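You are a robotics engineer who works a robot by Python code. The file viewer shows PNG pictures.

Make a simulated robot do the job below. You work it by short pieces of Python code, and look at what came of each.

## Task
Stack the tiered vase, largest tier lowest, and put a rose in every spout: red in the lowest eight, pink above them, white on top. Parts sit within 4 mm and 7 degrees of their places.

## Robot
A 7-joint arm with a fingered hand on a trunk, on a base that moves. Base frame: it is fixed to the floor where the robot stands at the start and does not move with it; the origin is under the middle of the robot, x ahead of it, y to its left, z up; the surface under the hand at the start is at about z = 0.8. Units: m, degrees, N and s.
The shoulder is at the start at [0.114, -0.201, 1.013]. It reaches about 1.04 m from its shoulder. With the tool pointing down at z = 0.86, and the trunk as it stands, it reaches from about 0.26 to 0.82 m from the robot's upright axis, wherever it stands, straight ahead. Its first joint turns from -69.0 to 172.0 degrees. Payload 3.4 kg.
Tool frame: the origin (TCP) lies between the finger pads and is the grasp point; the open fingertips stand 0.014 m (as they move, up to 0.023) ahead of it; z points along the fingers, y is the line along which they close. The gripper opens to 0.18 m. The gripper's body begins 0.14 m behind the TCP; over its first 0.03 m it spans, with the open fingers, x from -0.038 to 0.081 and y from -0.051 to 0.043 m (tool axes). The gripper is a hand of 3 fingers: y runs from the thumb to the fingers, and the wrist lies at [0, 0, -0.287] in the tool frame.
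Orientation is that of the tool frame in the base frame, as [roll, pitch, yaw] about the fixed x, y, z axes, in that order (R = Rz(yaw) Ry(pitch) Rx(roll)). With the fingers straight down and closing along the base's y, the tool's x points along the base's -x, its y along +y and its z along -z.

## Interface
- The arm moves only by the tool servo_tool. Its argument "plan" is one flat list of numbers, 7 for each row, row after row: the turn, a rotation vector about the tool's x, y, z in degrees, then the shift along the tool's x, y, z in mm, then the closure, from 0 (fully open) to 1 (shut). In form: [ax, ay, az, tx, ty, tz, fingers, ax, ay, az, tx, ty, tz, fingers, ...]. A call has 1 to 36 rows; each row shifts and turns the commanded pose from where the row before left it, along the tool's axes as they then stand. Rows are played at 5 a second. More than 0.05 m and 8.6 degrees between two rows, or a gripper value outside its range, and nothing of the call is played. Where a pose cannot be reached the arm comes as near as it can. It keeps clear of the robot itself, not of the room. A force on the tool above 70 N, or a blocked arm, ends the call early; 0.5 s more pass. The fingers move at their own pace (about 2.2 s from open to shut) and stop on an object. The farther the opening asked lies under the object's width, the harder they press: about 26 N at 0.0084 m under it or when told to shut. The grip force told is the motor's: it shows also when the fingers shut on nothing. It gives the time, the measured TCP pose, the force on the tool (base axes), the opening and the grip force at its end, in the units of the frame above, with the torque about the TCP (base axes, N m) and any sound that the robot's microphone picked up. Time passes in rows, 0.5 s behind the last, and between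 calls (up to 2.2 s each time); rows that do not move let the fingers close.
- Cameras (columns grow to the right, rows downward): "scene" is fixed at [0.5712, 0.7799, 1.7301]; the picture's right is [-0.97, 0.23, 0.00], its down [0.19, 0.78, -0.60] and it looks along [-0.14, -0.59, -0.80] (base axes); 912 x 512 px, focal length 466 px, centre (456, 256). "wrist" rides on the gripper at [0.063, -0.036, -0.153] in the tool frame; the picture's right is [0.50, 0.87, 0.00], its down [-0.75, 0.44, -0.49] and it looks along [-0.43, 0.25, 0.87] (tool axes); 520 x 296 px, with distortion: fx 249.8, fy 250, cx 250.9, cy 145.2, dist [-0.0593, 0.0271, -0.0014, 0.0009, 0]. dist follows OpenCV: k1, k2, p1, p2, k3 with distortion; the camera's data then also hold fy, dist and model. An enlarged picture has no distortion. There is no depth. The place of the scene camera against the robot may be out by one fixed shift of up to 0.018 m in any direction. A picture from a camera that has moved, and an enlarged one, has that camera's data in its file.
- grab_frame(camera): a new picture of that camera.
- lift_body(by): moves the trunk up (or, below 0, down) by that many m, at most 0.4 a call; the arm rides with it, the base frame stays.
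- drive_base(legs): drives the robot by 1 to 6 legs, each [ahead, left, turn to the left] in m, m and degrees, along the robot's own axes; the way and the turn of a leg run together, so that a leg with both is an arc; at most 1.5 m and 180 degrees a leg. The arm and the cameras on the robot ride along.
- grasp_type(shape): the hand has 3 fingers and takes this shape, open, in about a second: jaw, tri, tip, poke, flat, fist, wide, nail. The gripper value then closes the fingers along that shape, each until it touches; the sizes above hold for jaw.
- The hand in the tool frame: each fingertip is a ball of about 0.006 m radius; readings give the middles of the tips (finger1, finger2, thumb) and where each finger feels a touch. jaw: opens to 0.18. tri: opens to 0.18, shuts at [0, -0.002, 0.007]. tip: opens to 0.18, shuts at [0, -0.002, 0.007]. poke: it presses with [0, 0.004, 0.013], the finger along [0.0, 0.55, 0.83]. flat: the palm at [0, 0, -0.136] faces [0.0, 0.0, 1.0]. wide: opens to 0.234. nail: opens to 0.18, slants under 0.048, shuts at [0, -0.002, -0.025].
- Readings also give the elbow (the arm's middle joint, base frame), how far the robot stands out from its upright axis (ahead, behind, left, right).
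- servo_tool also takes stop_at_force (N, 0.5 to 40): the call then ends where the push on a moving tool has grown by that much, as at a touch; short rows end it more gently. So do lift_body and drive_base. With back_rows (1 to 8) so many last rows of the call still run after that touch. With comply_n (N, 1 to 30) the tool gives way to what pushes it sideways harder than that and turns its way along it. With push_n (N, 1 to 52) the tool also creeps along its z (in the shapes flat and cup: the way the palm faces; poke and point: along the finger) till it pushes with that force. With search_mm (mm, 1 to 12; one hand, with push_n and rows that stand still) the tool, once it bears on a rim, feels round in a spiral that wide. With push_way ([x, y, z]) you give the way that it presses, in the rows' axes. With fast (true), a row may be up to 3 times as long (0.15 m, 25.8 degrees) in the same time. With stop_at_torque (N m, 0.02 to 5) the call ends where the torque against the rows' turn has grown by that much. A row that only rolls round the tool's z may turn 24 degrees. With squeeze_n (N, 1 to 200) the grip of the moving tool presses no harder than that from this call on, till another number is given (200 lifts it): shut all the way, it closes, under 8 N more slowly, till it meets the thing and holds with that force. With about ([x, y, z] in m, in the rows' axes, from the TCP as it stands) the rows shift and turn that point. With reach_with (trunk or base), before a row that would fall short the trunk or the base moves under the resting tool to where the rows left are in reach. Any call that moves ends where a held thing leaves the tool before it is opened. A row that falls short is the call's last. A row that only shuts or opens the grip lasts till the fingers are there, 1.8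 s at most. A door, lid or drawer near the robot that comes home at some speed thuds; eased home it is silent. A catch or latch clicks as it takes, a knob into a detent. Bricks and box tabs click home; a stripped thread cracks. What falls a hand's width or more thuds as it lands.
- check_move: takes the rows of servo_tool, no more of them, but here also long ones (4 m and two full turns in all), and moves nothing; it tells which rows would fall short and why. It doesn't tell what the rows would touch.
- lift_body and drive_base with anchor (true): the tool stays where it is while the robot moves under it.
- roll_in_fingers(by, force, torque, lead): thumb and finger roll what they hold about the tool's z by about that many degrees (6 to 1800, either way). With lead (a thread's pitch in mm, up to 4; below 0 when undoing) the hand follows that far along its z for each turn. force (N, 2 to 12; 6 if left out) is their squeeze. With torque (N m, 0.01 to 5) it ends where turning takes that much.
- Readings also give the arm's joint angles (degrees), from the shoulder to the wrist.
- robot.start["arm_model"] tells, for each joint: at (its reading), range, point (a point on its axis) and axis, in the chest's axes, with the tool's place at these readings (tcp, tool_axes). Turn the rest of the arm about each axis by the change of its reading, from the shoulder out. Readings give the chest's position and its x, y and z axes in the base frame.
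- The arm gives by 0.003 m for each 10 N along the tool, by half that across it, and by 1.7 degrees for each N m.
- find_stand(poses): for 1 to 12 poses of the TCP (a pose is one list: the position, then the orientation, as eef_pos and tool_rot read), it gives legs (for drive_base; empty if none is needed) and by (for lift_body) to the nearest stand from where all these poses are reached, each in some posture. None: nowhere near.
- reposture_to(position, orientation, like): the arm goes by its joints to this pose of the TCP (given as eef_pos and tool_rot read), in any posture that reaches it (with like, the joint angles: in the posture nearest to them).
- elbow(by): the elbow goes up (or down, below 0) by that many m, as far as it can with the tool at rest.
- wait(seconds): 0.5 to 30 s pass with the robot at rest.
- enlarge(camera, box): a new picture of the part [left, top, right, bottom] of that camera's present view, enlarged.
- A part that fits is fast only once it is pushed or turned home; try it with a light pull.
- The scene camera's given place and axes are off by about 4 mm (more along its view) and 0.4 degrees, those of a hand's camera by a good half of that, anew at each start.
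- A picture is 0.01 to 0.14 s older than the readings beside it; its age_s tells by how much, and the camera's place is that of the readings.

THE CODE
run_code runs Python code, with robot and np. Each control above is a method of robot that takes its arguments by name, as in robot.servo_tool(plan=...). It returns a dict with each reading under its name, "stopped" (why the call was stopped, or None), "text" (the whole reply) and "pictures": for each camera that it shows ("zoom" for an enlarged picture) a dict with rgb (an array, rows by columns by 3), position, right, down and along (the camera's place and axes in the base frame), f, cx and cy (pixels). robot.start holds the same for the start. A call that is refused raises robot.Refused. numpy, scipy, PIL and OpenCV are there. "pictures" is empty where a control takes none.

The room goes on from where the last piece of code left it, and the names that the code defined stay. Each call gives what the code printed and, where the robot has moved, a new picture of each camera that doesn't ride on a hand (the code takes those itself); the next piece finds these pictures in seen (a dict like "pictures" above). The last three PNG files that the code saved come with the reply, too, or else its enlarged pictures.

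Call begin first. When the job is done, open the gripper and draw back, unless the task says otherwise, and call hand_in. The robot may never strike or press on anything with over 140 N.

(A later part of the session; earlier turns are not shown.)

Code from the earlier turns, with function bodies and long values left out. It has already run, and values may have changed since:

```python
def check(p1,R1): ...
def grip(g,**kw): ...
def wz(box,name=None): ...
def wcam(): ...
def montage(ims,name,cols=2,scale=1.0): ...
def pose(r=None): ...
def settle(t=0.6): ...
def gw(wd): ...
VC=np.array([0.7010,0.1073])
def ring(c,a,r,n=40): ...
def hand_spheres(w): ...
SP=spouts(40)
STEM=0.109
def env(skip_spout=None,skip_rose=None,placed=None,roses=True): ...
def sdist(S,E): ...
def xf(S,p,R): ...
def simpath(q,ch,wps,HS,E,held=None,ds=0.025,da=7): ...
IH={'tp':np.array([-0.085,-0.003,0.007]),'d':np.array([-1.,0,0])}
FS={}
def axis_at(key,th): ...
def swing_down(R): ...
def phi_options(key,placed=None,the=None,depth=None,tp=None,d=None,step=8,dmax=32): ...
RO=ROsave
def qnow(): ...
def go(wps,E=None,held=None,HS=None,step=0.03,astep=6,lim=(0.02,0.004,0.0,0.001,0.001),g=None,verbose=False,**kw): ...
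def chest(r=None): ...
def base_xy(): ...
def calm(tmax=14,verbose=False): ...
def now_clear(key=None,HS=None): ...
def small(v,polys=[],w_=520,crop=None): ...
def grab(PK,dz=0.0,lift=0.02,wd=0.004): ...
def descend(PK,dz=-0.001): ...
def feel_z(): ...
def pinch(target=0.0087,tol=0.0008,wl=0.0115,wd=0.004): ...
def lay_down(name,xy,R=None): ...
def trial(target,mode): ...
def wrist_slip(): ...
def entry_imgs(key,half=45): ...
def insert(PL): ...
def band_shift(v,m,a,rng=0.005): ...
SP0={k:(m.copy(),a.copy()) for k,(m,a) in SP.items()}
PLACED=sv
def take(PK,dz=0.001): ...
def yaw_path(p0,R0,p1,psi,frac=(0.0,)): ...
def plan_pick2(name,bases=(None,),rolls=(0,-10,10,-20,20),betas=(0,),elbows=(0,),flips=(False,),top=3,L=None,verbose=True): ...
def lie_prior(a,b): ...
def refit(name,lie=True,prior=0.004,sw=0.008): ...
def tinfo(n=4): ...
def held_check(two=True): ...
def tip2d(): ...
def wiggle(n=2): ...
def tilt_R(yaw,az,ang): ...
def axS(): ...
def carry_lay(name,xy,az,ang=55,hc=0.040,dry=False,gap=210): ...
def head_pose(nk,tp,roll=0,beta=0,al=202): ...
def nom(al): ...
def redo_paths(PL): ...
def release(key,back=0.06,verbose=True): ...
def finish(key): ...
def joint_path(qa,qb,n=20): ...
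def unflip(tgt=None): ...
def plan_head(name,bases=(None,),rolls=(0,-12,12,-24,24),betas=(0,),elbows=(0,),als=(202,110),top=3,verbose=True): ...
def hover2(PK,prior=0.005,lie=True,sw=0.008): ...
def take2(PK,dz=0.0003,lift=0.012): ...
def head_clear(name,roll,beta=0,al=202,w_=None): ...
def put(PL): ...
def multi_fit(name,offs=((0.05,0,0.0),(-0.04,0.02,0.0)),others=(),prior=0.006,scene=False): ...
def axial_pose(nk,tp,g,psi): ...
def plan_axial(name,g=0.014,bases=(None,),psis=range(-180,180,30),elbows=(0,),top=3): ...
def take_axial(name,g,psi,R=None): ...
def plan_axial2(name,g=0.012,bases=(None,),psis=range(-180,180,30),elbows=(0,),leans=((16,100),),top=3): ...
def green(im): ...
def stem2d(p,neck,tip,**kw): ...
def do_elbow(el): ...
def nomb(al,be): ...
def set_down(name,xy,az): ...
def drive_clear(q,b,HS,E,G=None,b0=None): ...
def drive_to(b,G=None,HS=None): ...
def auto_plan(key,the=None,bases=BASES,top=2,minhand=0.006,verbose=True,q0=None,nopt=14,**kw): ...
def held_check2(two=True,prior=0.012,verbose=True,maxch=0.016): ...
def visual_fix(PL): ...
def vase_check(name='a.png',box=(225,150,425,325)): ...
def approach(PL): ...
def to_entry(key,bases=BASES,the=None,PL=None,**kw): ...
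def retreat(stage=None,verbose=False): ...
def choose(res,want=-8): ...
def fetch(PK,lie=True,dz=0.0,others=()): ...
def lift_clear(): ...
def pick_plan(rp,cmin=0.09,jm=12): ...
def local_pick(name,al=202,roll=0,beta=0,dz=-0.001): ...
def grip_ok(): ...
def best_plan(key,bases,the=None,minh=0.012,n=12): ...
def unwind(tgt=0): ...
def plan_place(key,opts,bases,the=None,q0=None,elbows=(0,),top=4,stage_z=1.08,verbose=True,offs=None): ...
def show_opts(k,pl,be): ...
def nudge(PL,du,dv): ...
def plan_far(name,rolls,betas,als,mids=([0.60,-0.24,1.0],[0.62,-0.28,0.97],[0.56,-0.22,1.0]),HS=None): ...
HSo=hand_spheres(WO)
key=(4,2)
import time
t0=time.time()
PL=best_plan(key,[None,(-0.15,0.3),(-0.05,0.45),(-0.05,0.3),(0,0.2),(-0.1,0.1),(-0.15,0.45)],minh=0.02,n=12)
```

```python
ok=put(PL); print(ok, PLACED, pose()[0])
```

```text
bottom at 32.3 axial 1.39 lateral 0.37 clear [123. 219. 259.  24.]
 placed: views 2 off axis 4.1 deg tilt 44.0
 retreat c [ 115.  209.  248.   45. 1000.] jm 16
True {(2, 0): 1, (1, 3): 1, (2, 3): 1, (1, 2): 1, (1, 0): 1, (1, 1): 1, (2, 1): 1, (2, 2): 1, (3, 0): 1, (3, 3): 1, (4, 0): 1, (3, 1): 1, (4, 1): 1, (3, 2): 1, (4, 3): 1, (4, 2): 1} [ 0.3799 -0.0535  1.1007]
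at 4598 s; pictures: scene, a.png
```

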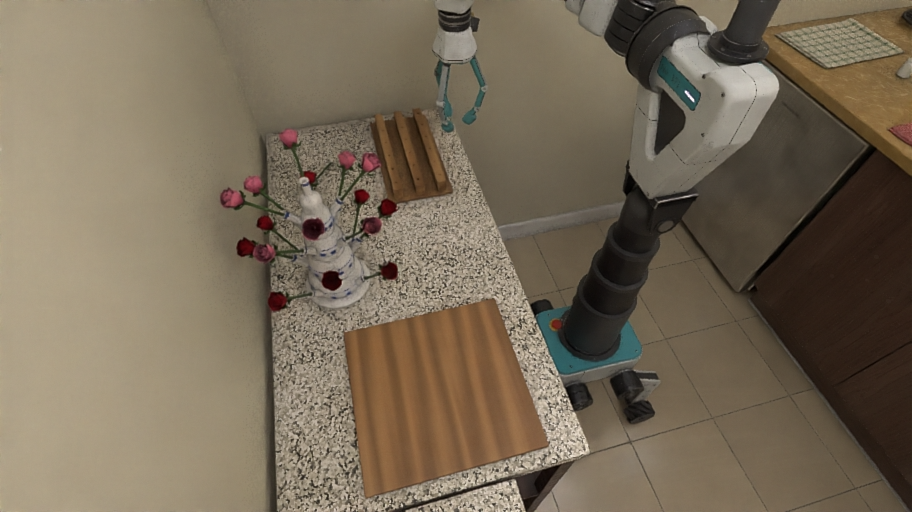

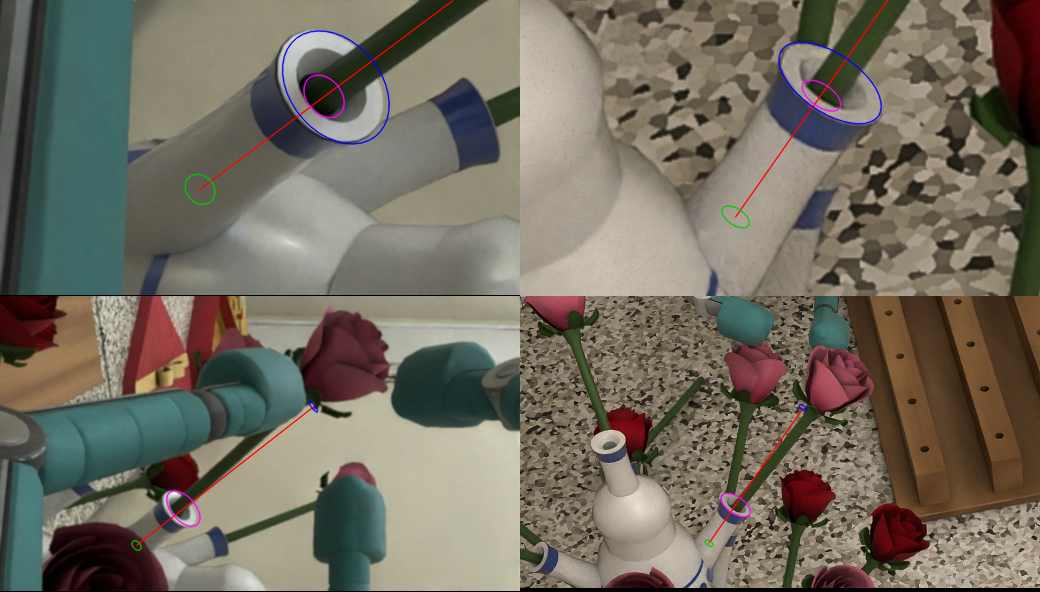

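```python
unwind(); print(qnow(), base_xy())
for al in (202,110,290,20):
    for roll in (-20,-10,0,10,20):
        print(al,roll,[head_clear('W',roll,be,al) for be in (0,-8,8)])
t0=time.time()
res=plan_head('W',bases=(None,(0,0.1),(0,0.05)),rolls=(0,-10,10,-20,20),betas=(0,-8,8),als=(202,110),top=12); print(time.time()-t0)
```

```text
[ 93.3  67.4 -76.2 120.  -81.8 103.5   0.6] [-0.0004  0.1954]
202 -20 [{'wall': 103, 'table': -1, 'vase': 55}, {'wall': 98, 'table': 1, 'vase': 26}, {'wall': 105, 'table': -2, 'vase': 82}]
202 -10 [{'wall': 96, 'table': 4, 'vase': 60}, {'wall': 89, 'table': 6, 'vase': 34}, {'wall': 102, 'table': 3, 'vase': 84}]
202 0 [{'wall': 85, 'table': 9, 'vase': 72}, {'wall': 78, 'table': 10, 'vase': 51}, {'wall': 91, 'table': 6, 'vase': 94}]
202 10 [{'wall': 63, 'table': 4, 'vase': 91}, {'wall': 41, 'table': 7, 'vase': 73}, {'wall': 79, 'table': 2, 'vase': 111}]
202 20 [{'wall': 19, 'table': 0, 'vase': 114}, {'wall': -3, 'table': 3, 'vase': 97}, {'wall': 43, 'table': -3, 'vase': 132}]
110 -20 [{'wall': 95, 'table': 1, 'vase': 87}, {'wall': 79, 'table': 4, 'vase': 62}, {'wall': 102, 'table': -2, 'vase': 101}]
110 -10 [{'wall': 69, 'table': 5, 'vase': 97}, {'wall': 54, 'table': 8, 'vase': 81}, {'wall': 83, 'table': 1, 'vase': 108}]
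110 0 [{'wall': 43, 'table': 8, 'vase': 110}, {'wall': 29, 'table': 10, 'vase': 102}, {'wall': 56, 'table': 5, 'vase': 120}]
110 10 [{'wall': 13, 'table': 5, 'vase': 126}, {'wall': -2, 'table': 6, 'vase': 119}, {'wall': 30, 'table': 4, 'vase': 136}]
110 20 [{'wall': -17, 'table': -1, 'vase': 144}, {'wall': -31, 'table': 0, 'vase': 136}, {'wall': -2, 'table': -1, 'vase': 152}]
290 -20 [{'wall': 90, 'table': 1, 'vase': 89}, {'wall': 82, 'table': 0, 'vase': 62}, {'wall': 95, 'table': 1, 'vase': 114}]
290 -10 [{'wall': 77, 'table': 6, 'vase': 104}, {'wall': 70, 'table': 5, 'vase': 81}, {'wall': 84, 'table': 5, 'vase': 126}]
290 0 [{'wall': 65, 'table': 8, 'vase': 122}, {'wall': 59, 'table': 10, 'vase': 103}, {'wall': 72, 'table': 3, 'vase': 141}]
290 10 [{'wall': 50, 'table': 6, 'vase': 134}, {'wall': 41, 'table': 7, 'vase': 120}, {'wall': 59, 'table': 1, 'vase': 149}]
290 20 [{'wall': 19, 'table': 4, 'vase': 146}, {'wall': -3, 'table': 3, 'vase': 132}, {'wall': 41, 'table': 0, 'vase': 158}]
20 -20 [{'wall': 90, 'table': 5, 'vase': 89}, {'wall': 83, 'table': 2, 'vase': 62}, {'wall': 94, 'table': 1, 'vase': 114}]
20 -10 [{'wall': 76, 'table': 6, 'vase': 100}, {'wall': 70, 'table': 6, 'vase': 81}, {'wall': 83, 'table': 2, 'vase': 114}]
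20 0 [{'wall': 64, 'table': 7, 'vase': 107}, {'wall': 57, 'table': 11, 'vase': 96}, {'wall': 70, 'table': 3, 'vase': 120}]
20 10 [{'wall': 49, 'table': 7, 'vase': 118}, {'wall': 40, 'table': 5, 'vase': 107}, {'wall': 58, 'table': 4, 'vase': 131}]
20 20 [{'wall': 19, 'table': 2, 'vase': 133}, {'wall': -3, 'table': 0, 'vase': 122}, {'wall': 41, 'table': 3, 'vase': 144}]
W sc 15 al 110 roll -10 beta 0 base [-0.   0.2] el 0 c [115.  69.   5.  83.] jm 20 q [ 73.  33. -78.  23. -95.  65. -89.]
W sc 14 al 110 roll -10 beta -8 base [-0.   0.2] el 0 c [75. 54.  8. 68.] jm 11 q [  75.   25.  -80.   13. -101.   68.  -88.]
W sc 12 al 110 roll -10 beta 0 base [0.  0.1] el 0 c [66. 69.  5. 83.] jm 20 q [  73.   32.  -80.   36. -100.   66.  -74.]
W sc 11 al 110 roll -20 beta -8 base [-0.   0.2] el 0 c [54. 79.  4. 53.] jm 20 q [  74.   37.  -84.   40. -111.   62.  -67.]
W sc 11 al 110 roll -10 beta -8 base [0.  0.1] el 0 c [72. 54.  8. 68.] jm 19 q [  75.   25.  -83.   27. -104.   71.  -73.]
W sc 11 al 110 roll -20 beta 0 base [-0.   0.2] el 0 c [101.  95.   1.  68.] jm 20 q [  71.   42.  -81.   45. -105.   56.  -72.]
W sc 10 al 110 roll -20 beta -8 base [0.  0.1] el 0 c [55. 79.  4. 53.] jm 19 q [  75.   32.  -86.   47. -114.   66.  -55.]
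W sc 10 al 110 roll -10 beta 8 base [-0.   0.2] el 0 c [134.  83.   1.  99.] jm 20 q [ 70.  37. -75.  27. -87.  62. -94.]
W sc 10 al 110 roll -20 beta 0 base [0.  0.1] el 0 c [67. 95.  1. 68.] jm 20 q [  72.   38.  -83.   53. -111.   59.  -58.]
W sc 10 al 202 roll -10 beta 0 base [0.  0.1] el 0 c [66. 96.  4. 60.] jm 6 q [  73.   32.  -80.   36. -100.   66. -166.]
W sc 9 al 202 roll -20 beta 0 base [-0.   0.2] el 0 c [101. 103.  -1.  56.] jm 8 q [  71.   42.  -81.   45. -105.   57. -164.]
W sc 9 al 202 roll -20 beta 0 base [0.  0.1] el 0 c [ 67. 103.  -1.  56.] jm 20 q [  72.   38.  -83.   53. -111.   60. -150.]
1.7872064113616943
at 4606 s; pictures: scene
```

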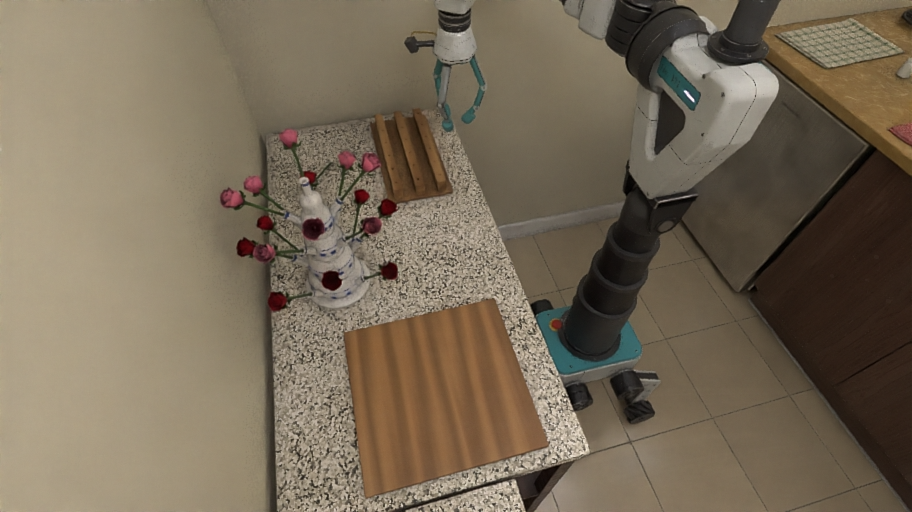

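```python
PK=res[0]
ims=hover2(PK); montage(ims,'a.png'); print(FS, head_clear('W',PK['roll'],PK['beta'],PK['al']), now_clear(HS=HSo))
```

```text
stem neck [ 0.7439 -0.2294  0.8152] tip [ 0.688  -0.3221  0.8029] az -121.1 el -6.5 views [(40, 5.2, True), (18, 4.7, True)] cost 0.5 moved [ 0.7 -0.7 -0.3]
{'n': 2, 'cost': np.float64(0.45608895635616076), 'ends': 2} {'wall': 68, 'table': 4, 'vase': 98} [118.  78.  60.  39.]
at 4618 s; pictures: scene, a.png
```

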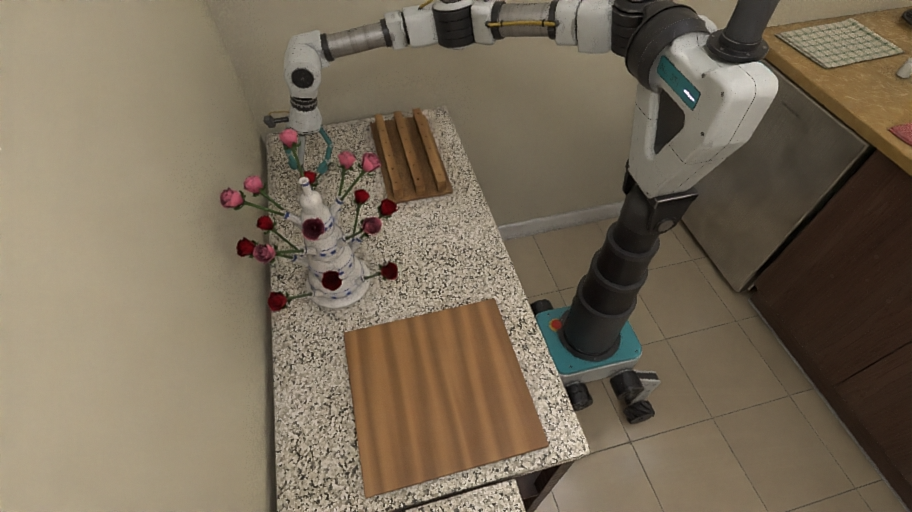

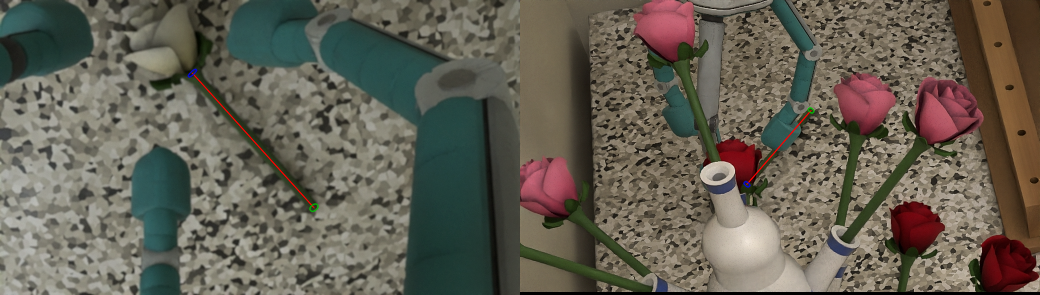

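```python
ims=take2(PK,dz=-0.0005); montage(ims,'a.png'); print(IH)
```

```text
tips [[18.2, 9.8, 7.1], [-19.1, 11.0, 7.1], [0.1, -23.6, 6.7]] touch [[14.8, 8.4, 8.2], [-15.0, 9.0, 7.0], [-1.2, -19.5, 7.3]] w 0.0333 gf 4.3
 tips [[18.2, 9.8, 7.1], [-18.7, 10.9, 6.9], [0.1, -23.6, 6.7]] touch [[13.7, 7.9, 8.4], [-14.7, 8.5, 5.9], [-1.0, -19.4, 7.2]] w 0.0334 gf 4.3
 in hand tip [-42.3 124.2   5.1] d [-0.321  0.947 -0.01 ] centre [-0.2 -0.3  6.3] change [ 2.2  1.3 -1.1] 2 1 0.5
{'tp': array([-0.0423,  0.1242,  0.0051]), 'd': array([-0.3207,  0.9471, -0.0097]), 'g': array([0.    , 0.    , 0.0067])}
at 4645 s; pictures: scene, a.png
```

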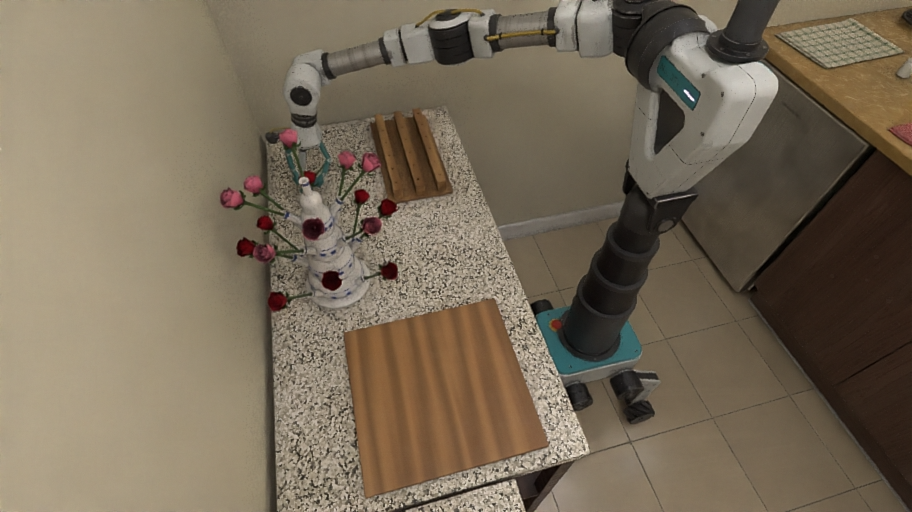

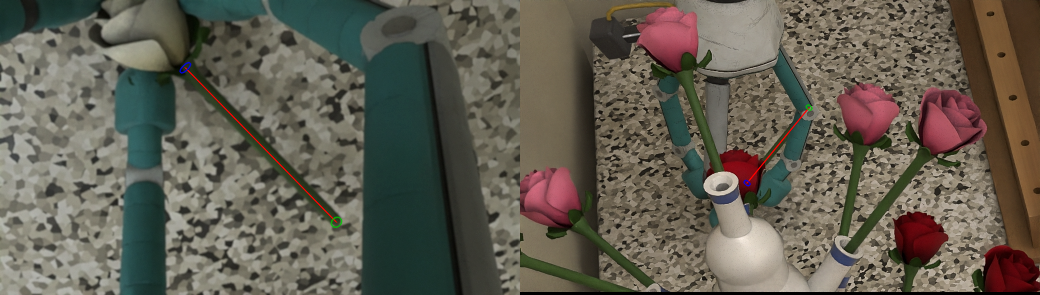

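```python
W_old=RO.pop('W'); lift_clear(); calm(); grip_ok(); ims=held_check2(); montage(ims,'a.png')
key=(5,0); print(SP[key], qnow())
o=phi_options(key,dmax=0); print([(round(x[0]*1000),x[1],x[2]) for x in o])
```

```text
lift c [118.  71.  64.  66.  57.] jm 15
 tips [[18.2, 9.8, 7.1], [-19.2, 11.0, 7.2], [0.1, -23.6, 6.7]] touch [[14.2, 7.9, 7.4], [-15.0, 9.1, 7.4], [-1.2, -17.8, 7.2]] w 0.0331 gf 4.1
 in hand tip [-43.  124.3   6.8] d [-0.32   0.948  0.001] centre [-1.  -0.3  6.6] change [-0.7  0.1  1.8] 2 2 1.0
(array([0.701 , 0.1073, 1.1295]), array([0., 0., 1.])) [ 91.8  63.5 -79.8 111.6 -85.8 100.7 -29.6]
[(54, -72, -72), (52, 24, 24), (51, 16, 16), (50, -64, -64), (45, -80, -80), (44, 32, 32), (43, 8, 8), (42, -56, -56), (42, 96, 96), (39, -88, -88), (38, 0, 0), (37, 88, 88), (37, -96, -96), (35, 40, 40), (34, -8, -8), (34, 104, 104), (33, -48, -48), (32, 80, 80), (28, -104, -104), (27, 48, 48), (26, -16, -16), (25, -40, -40), (25, 72, 72), (21, 56, 56), (21, -24, -24), (21, -32, -32), (20, 64, 64), (5, -112, -112), (-9, 112, 112)]
at 4657 s; pictures: scene, a.png
```

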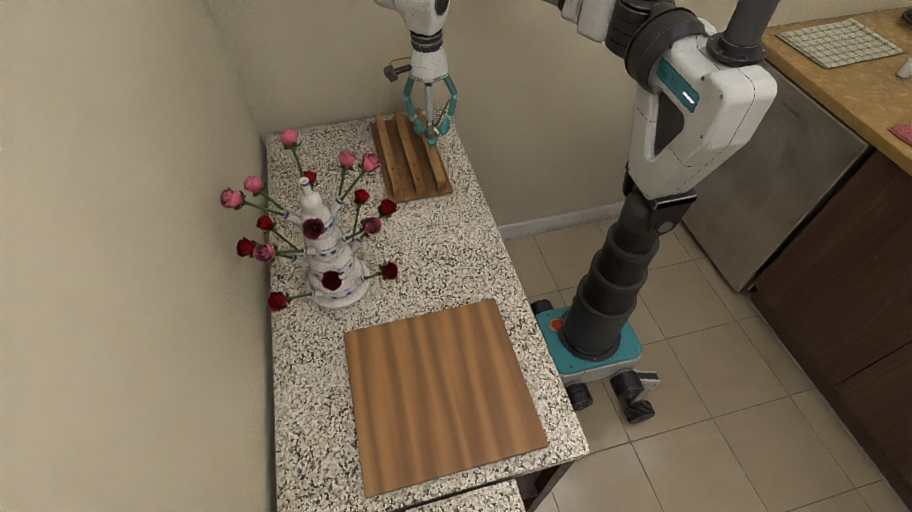

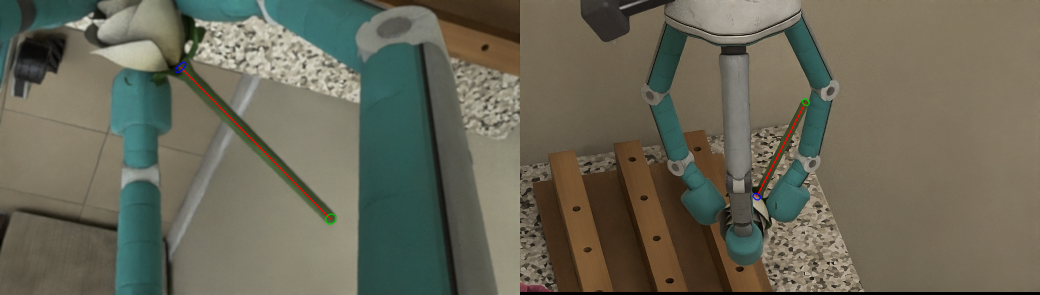

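```python
t0=time.time()
PL=best_plan(key,[None,(-0.15,0.3),(-0.05,0.45),(-0.05,0.3),(-0.1,0.2),(-0.1,0.1),(-0.15,0.45)],minh=0.03,n=18)
print(time.time()-t0); print({k:v for k,v in PL.items() if k not in ('ims','Y','A','W')}); print([w[0] for w in PL['Y']+PL['A']+PL['W']], PL['W'][0][1])
```

```text
use phi -56 base [-0.   0.2] via None c [ 94. 152. 249.  46.  44.] far 62 jm 19 q [  47.   63.  -51.   98.  -22.   27. -105.]
use phi -48 base [-0.   0.2] via None c [ 91. 154. 248.  37.  44.] far 55 jm 19 q [ 41.  64. -45. 106. -33.  15. -95.]
use phi -64 base [-0.   0.2] via None c [ 98. 149. 248.  54.  44.] far 56 jm 18 q [  53.   59.  -55.   88.  -20.   41. -107.]
14.422074556350708
{'sc': np.float64(0.04266345764022292), 'pe': -56, 'pf': -56, 'b': array([-0.0004,  0.1954]), 'el': 0, 'c': array([0.0938, 0.1515, 0.2488, 0.0462, 0.0435]), 'c2': array([0.1063, 0.1516, 0.3402, 0.0462, 1.    ]), 'jm': np.float64(18.887360781058533), 'q': array([  47.0173,   62.7146,  -50.6402,   98.1495,  -21.8037,   27.2569, -105.0191]), 'key': (5, 0), 'the': None, 'of': (0.37, -0.25), 'via': None, 'far': np.float64(0.06169923777464933), 's2': np.float64(0.05954403805078759)}
[array([ 0.37  , -0.0546,  1.08  ]), array([0.659 , 0.0432, 1.3171]), array([0.6982, 0.1012, 1.279 ]), array([0.6982, 0.1012, 1.267 ]), array([0.6982, 0.1012, 1.257 ]), array([0.6982, 0.1012, 1.245 ]), array([0.6982, 0.1012, 1.229 ])] [[ 0.7858  0.2642  0.5592]
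 [-0.5295 -0.1797  0.829 ]
 [ 0.3196 -0.9476 -0.0013]]
at 4657 s; pictures: none, as the robot has not moved
```

```python
rp=plan_place(key,[(-64,-64)],[None],top=0,stage_z=1.08); PL=rp[0]; pick_plan([PL])
to_entry(key,PL=PL); visual_fix(PL); montage(PL['ims']+entry_imgs(key),'a.png')
```

```text
use phi -64 base [-0.   0.2] via None c [ 98. 149. 248.  54.  44.] far 56 jm 18 q [  53.   59.  -55.   88.  -20.   41. -107.]
 tips [[18.2, 9.8, 7.1], [-19.2, 11.0, 7.2], [0.1, -23.6, 6.7]] touch [[14.0, 8.0, 7.4], [-14.8, 9.2, 6.7], [-0.8, -19.3, 6.8]] w 0.0339 gf 3.8
 tips [[18.2, 9.8, 7.1], [-19.2, 11.0, 7.2], [0.1, -23.6, 6.7]] touch [[14.8, 8.1, 7.9], [-15.0, 9.1, 7.4], [-0.6, -18.5, 6.9]] w 0.0331 gf 4.4
 in hand tip [-41.  124.6   5.1] d [-0.306  0.952 -0.007] centre [-0.7 -0.6  5.9] change [ 2.1  0.3 -1.8] 2 2 1.6
 in hand tip [-42.4 125.9   7.2] d [-0.322  0.947  0.005] centre [-0.   1.4  6.5] change [-1.4  1.3  2.1] 2 2 6.4
 clear [131. 150. 388.  82.] q [ 62.2  54.2 -60.1  87.3 -24.3  36.  -99.8]
 in hand tip [-40.1 124.7   5.1] d [-0.304  0.953 -0.011] centre [-0.1 -0.5  6.6] change [ 2.3 -1.2 -2. ] 2 2 0.6
 mouth shift (array([-4.9,  4.8]), 0.36)
at 4688 s; pictures: scene, a.png
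```

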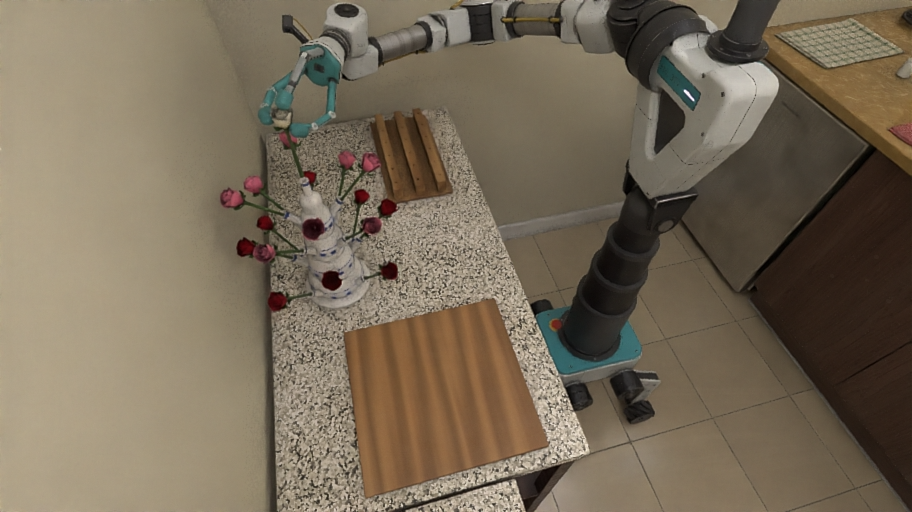

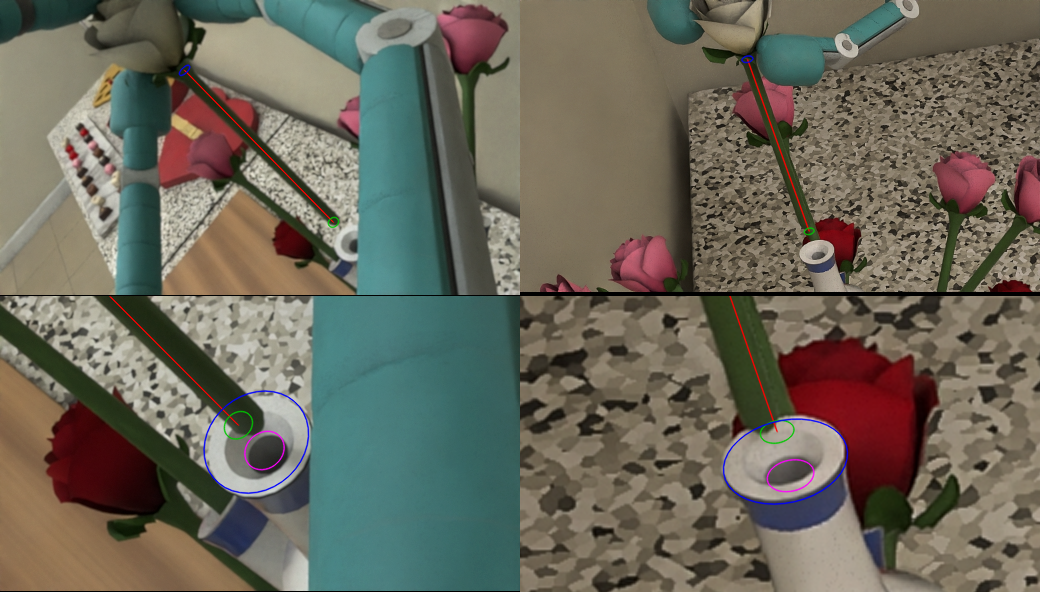

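```python
z=wcam(); print(np.round(z['right'],2),np.round(z['down'],2),np.round(z['along'],2))
nudge(PL,-1.2,1.7); montage(entry_imgs(key),'a.png'); print(SP[key])
```

```text
[ 0.67 -0.33 -0.67] [-0.74 -0.19 -0.65] [ 0.09  0.93 -0.37]
(array([0.6989, 0.1074, 1.1295]), array([0., 0., 1.]))
at 4691 s; pictures: scene, a.png
```

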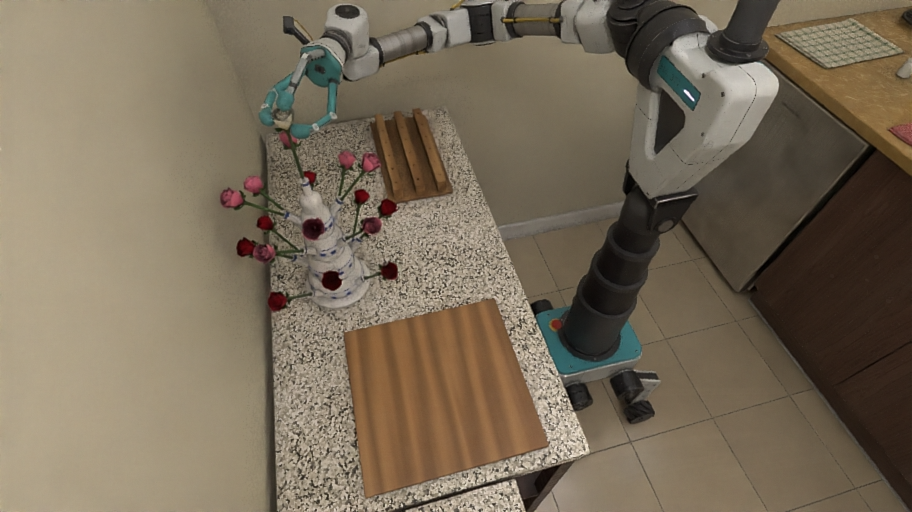

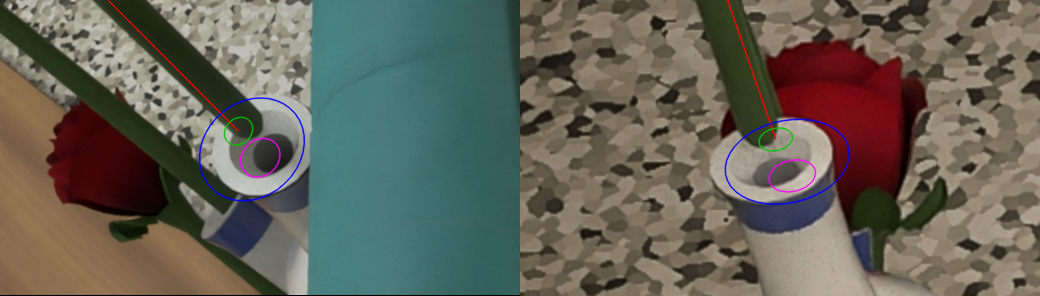

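```python
ok=insert(PL); print(ok); montage(entry_imgs(key),'a.png')
```

```text
bottom at 33.5 axial 2.39 lateral 0.04 clear [108. 151. 345.  51.]
True
at 4711 s; pictures: scene, a.png
```

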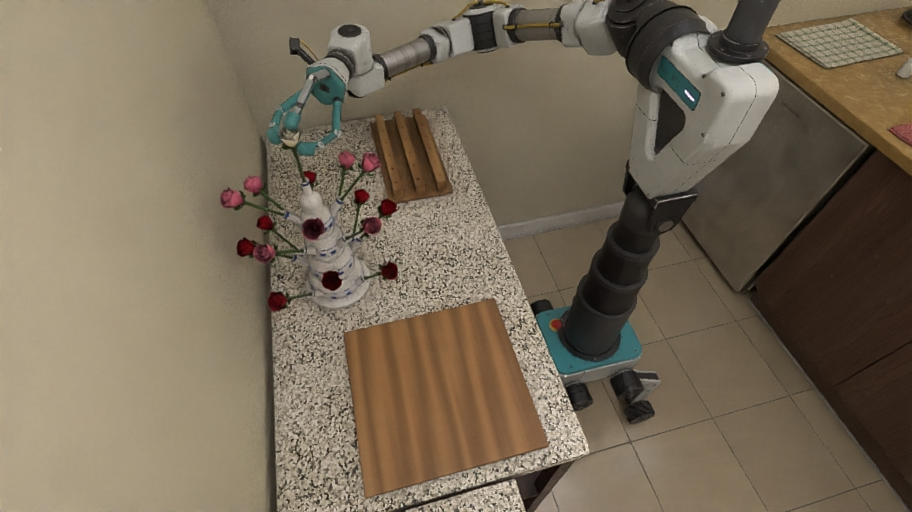

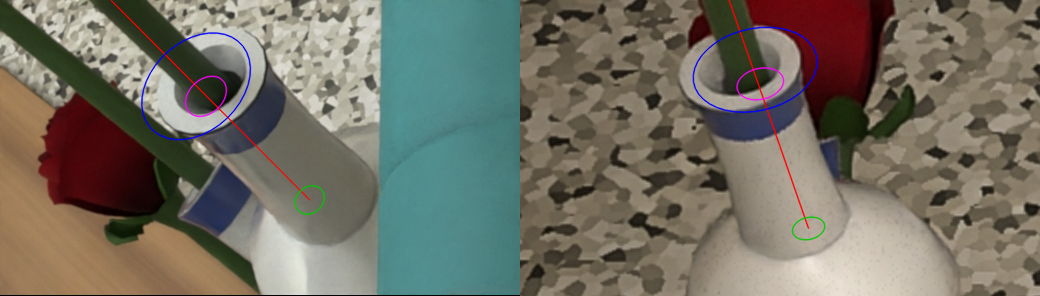

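```python
ims=finish(key); montage(ims,'a.png'); SP[key]=SP0[key]; print(PLACED, pose()[0])
```

```text
placed: views 2 off axis 1.8 deg tilt 1.8
{(2, 0): 1, (1, 3): 1, (2, 3): 1, (1, 2): 1, (1, 0): 1, (1, 1): 1, (2, 1): 1, (2, 2): 1, (3, 0): 1, (3, 3): 1, (4, 0): 1, (3, 1): 1, (4, 1): 1, (3, 2): 1, (4, 3): 1, (4, 2): 1, (5, 0): 1} [0.6702 0.0493 1.2289]
at 4722 s; pictures: scene, a.png
```

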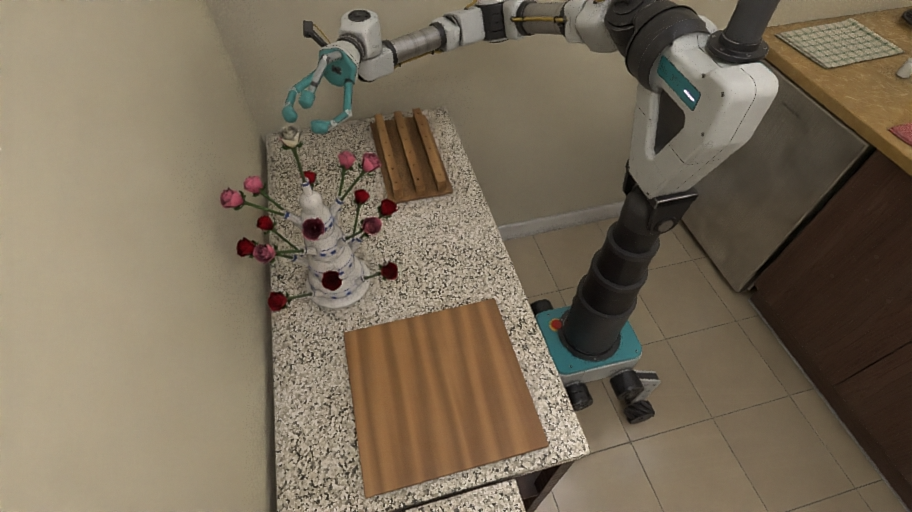

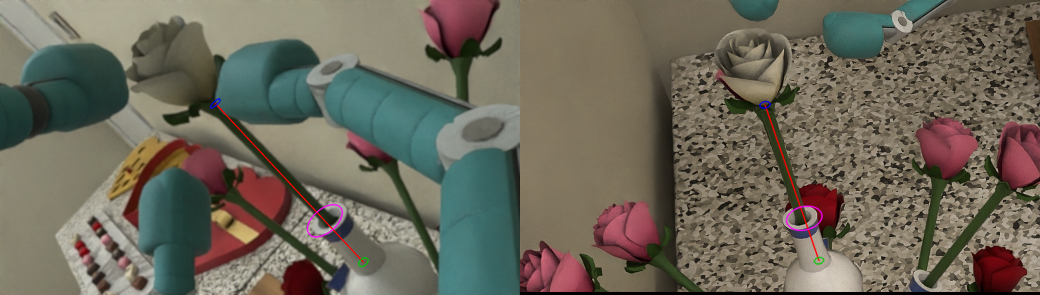

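```python
retreat(); unflip(); calm(); print(pose()[0], qnow())
vase_check('v.png',box=(205,110,425,325))
```

```text
retreat c [  93.  190.  286.   53. 1000.] jm 18
[0.3798 0.146  1.1012] [ 95.8  35.8 -80.3 114.9 -80.8  99.7  38.3]
at 4731 s; pictures: scene, v.png
```

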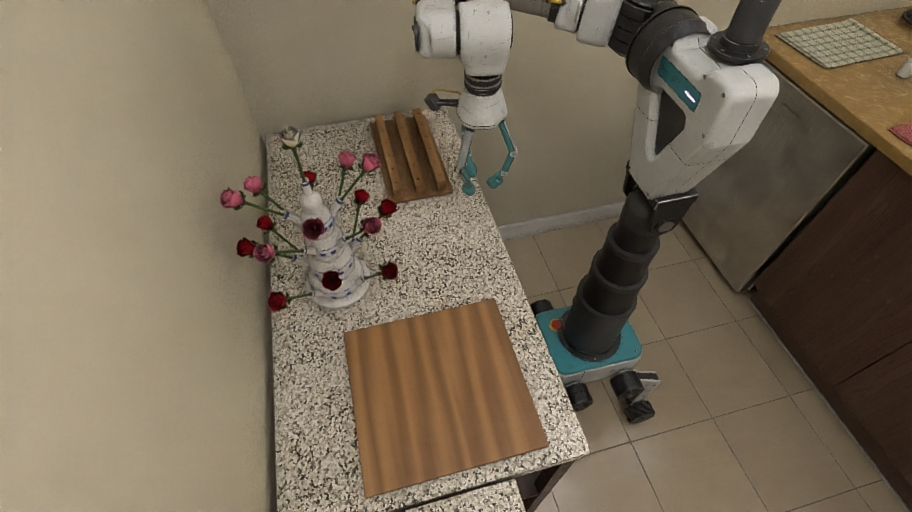

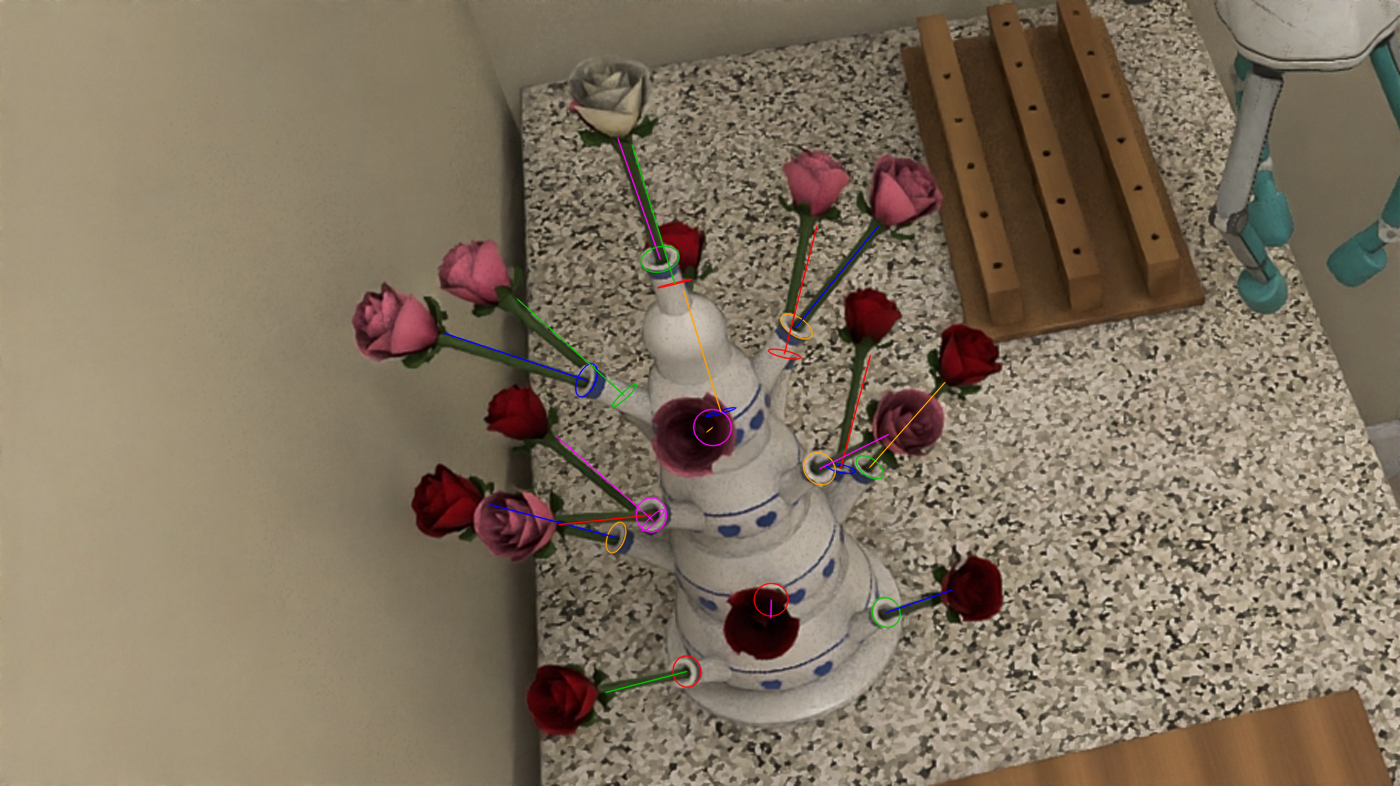

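```python
CAMP=np.array([0.063,-0.036,-0.153]); CAL=np.array([-0.43,0.25,0.87]); CAL/=np.linalg.norm(CAL); CRT=np.array([0.5,0.866,0.]); CRT-=CAL*(CRT@CAL); CRT/=np.linalg.norm(CRT); CDN=np.cross(CAL,CRT)
def look_pose(C,T,spin):
    al=np.array(T,float)-C; al/=np.linalg.norm(al); rt=np.cross(al,[0,0,1.]); rt/=np.linalg.norm(rt); dn=np.cross(al,rt)
    s=np.radians(spin); rt,dn=rt*np.cos(s)+dn*np.sin(s),dn*np.cos(s)-rt*np.sin(s)
    R=np.c_[rt,dn,al]@np.c_[CRT,CDN,CAL].T
    return np.array(C)-R@CAMP,R
def plan_look(Cs,T,spins=range(-180,180,30)):
    out=[]; p0,R0=pose(); q0=qnow(); ch=chest(); E=env(); HS=hand_spheres(0.033)
    for C in Cs:
        for sp in spins:
            p,R=look_pose(np.array(C,float),T,sp); psi=swing_down(R)
            for Y in yaw_path(p0,R0,p0,psi):
                r0=simpath(q0,ch,Y,HS,E,ds=0.05,da=15)
                if not r0['ok']: continue
                r=simpath(r0['q'],ch,[(p,R)],HS,E)
                if r['ok']:
                    c=np.minimum(r['c'],r0['c']); jm=min(r['jm'],r0['jm']); out.append(dict(sc=min(c[:4].min(),0.07)+0.001*min(jm,20),C=C,sp=sp,W=Y+[(p,R)],c=c,jm=jm,q=r['q']))
    out.sort(key=lambda o:-o['sc'])
    for o in out[:6]: print(o['C'],o['sp'],(o['c'][:4]*1000).round(0),'jm %.0f'%o['jm'],o['q'].round(0),o['W'][-1][0].round(3))
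    return out
T=[VC[0],VC[1],1.02]
LK=plan_look([[0.33,0.25,1.15],[0.36,0.35,1.15],[0.33,0.15,1.2],[0.42,0.42,1.15]],T)
```

```text
[0.33, 0.25, 1.15] -150 [208. 374. 256.  75.] jm 10 [  95.   25.  -86.  131. -130.  104.  -98.] [0.479 0.199 1.087]
[0.42, 0.42, 1.15] -150 [193. 318. 254.  83.] jm 5 [ 102.   -5.  -96.   92. -120.  110.  -81.] [0.53  0.307 1.089]
[0.36, 0.35, 1.15] -150 [194. 361. 254.  82.] jm 5 [ 100.    6.  -92.  113. -124.  110.  -83.] [0.492 0.263 1.089]
[0.42, 0.42, 1.15] -120 [199. 313. 256.  84.] jm 4 [ 103.   -6. -100.  101. -131.  111.  -48.] [0.535 0.309 1.093]
[0.36, 0.35, 1.15] -120 [191. 356. 255.  82.] jm 4 [ 100.    6.  -97.  123. -138.  111.  -52.] [0.496 0.267 1.093]
[0.33, 0.25, 1.15] -180 [195. 374. 259.  75.] jm 3 [  98.   16.  -89.  119. -119.  112. -123.] [0.476 0.193 1.085]
at 4731 s; pictures: none, as the robot has not moved
```

```python
go(LK[0]['W'],env(),HS=hand_spheres(0.033)); calm()
def rose_model(k):
    m,a=SP0[k]; a2=a if k==(5,0) else axis_at(k,43.5); tip=m-a*0.017-a2*0.015; return m,tip+a2*STEM
def side_view(name,box=(0,0,520,296)):
    s=wz(list(box)); pol=[ring(*SP0[k],0.0093) for k in SP0]
    for k in PLACED:
        m,nk=rose_model(k); pol.append(np.array([m,nk]))
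    montage([small(s,pol,w_=1400)],name,cols=1); return s
S1=side_view('v.png')
```

```text
q [ 101.3   23.2  -92.1  131.3 -126.3  100.9  -93. ] pred [  93.   25.  -85.  131. -131.  105.  -99.] c [ 207.  374.  256.   75. 1000.]
at 4745 s; pictures: scene, v.png
```

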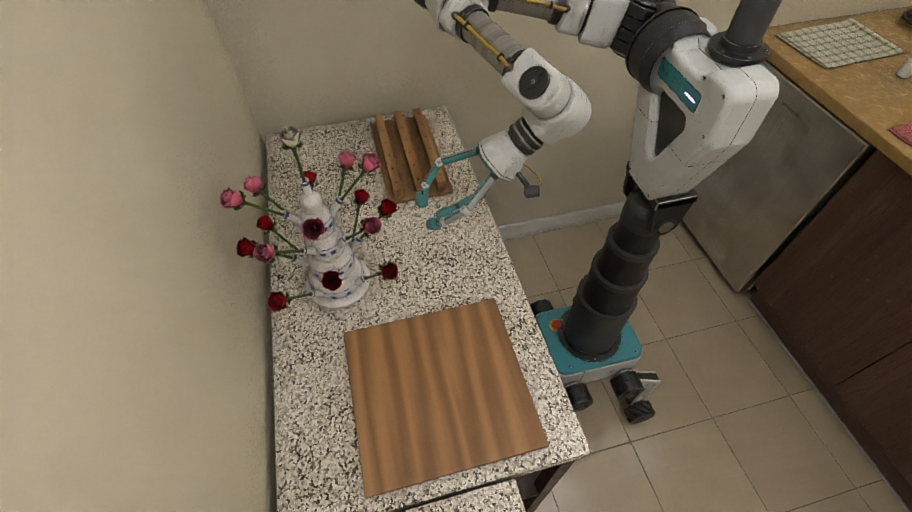

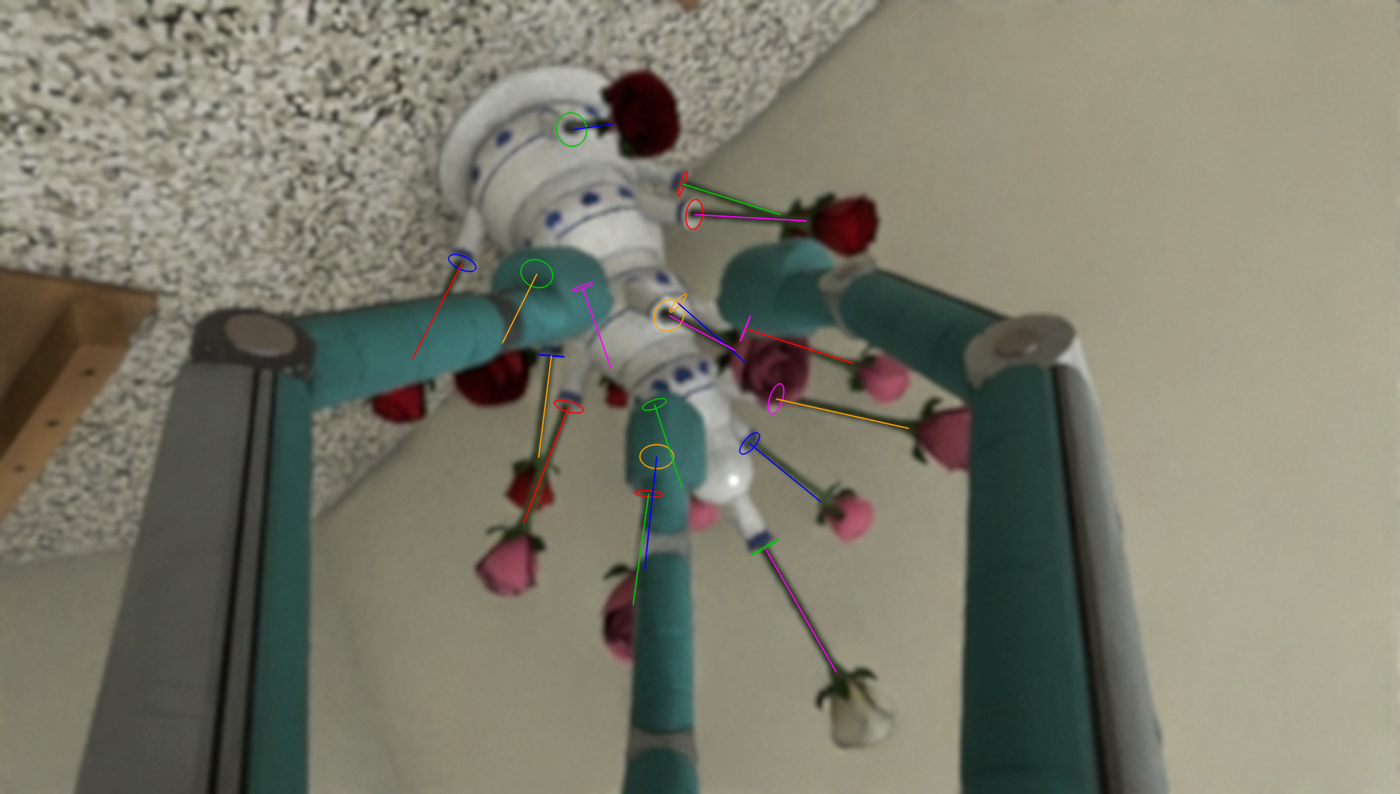

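```python
p,R=pose()
for w_ in (0.033,0.08,0.12,0.16):
    print(w_, [round(1000*sdist(xf(hand_spheres(w_),p-R[:,2]*b,R),env())) for b in (0,0.02,0.04)])
print(check(p-R[:,2]*0.03,R)['text'][:300])
```

```text
0.033 [78, 96, 114]
0.08 [73, 88, 99]
0.12 [61, 72, 84]
0.16 [44, 56, 71]
every row is in reach
fingertips at the last pose, as now bent (base frame): [[0.466, 0.221, 1.105], [0.473, 0.184, 1.114], [0.447, 0.191, 1.086]]
at 4745 s; pictures: scene
```

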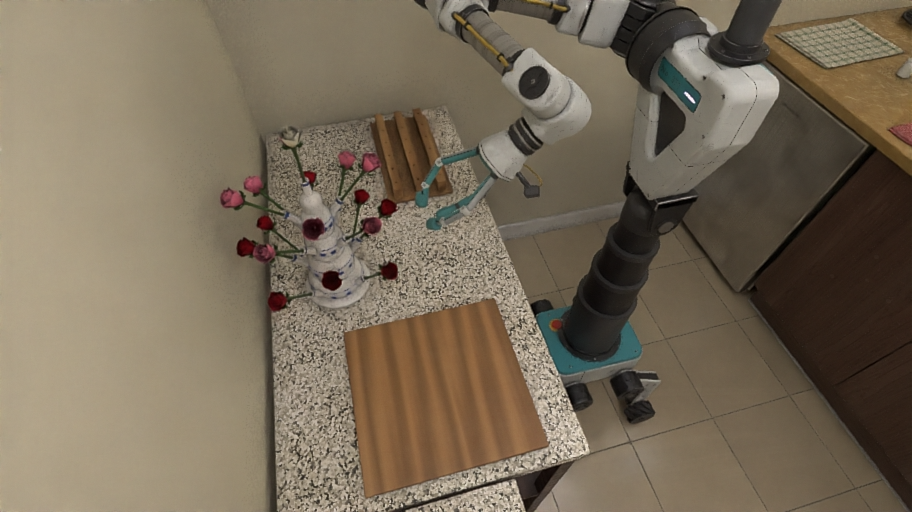

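```python
go([(p-R[:,2]*0.03,R)],env(),HS=hand_spheres(0.033)); calm(); grip(gw(0.17)); settle(1.0)
from PIL import Image as _I
def side2(name,box,rot=0):
    s=wz(list(box)); pol=[]
    for k in PLACED:
        m,nk=rose_model(k); a=(nk-m)/np.linalg.norm(nk-m); pol+=[ring(*SP0[k],0.0093),ring(nk,a,0.004)]
    montage([small(s,pol,w_=1400)],name,cols=1)
    if rot: _I.open(name).rotate(rot,expand=False).save(name)
    return s
S1=side2('v.png',(130,40,390,188)); S2=side2('v2.png',(130,130,390,278))
```

```text
at 4755 s; pictures: scene, v.png, v2.png
```

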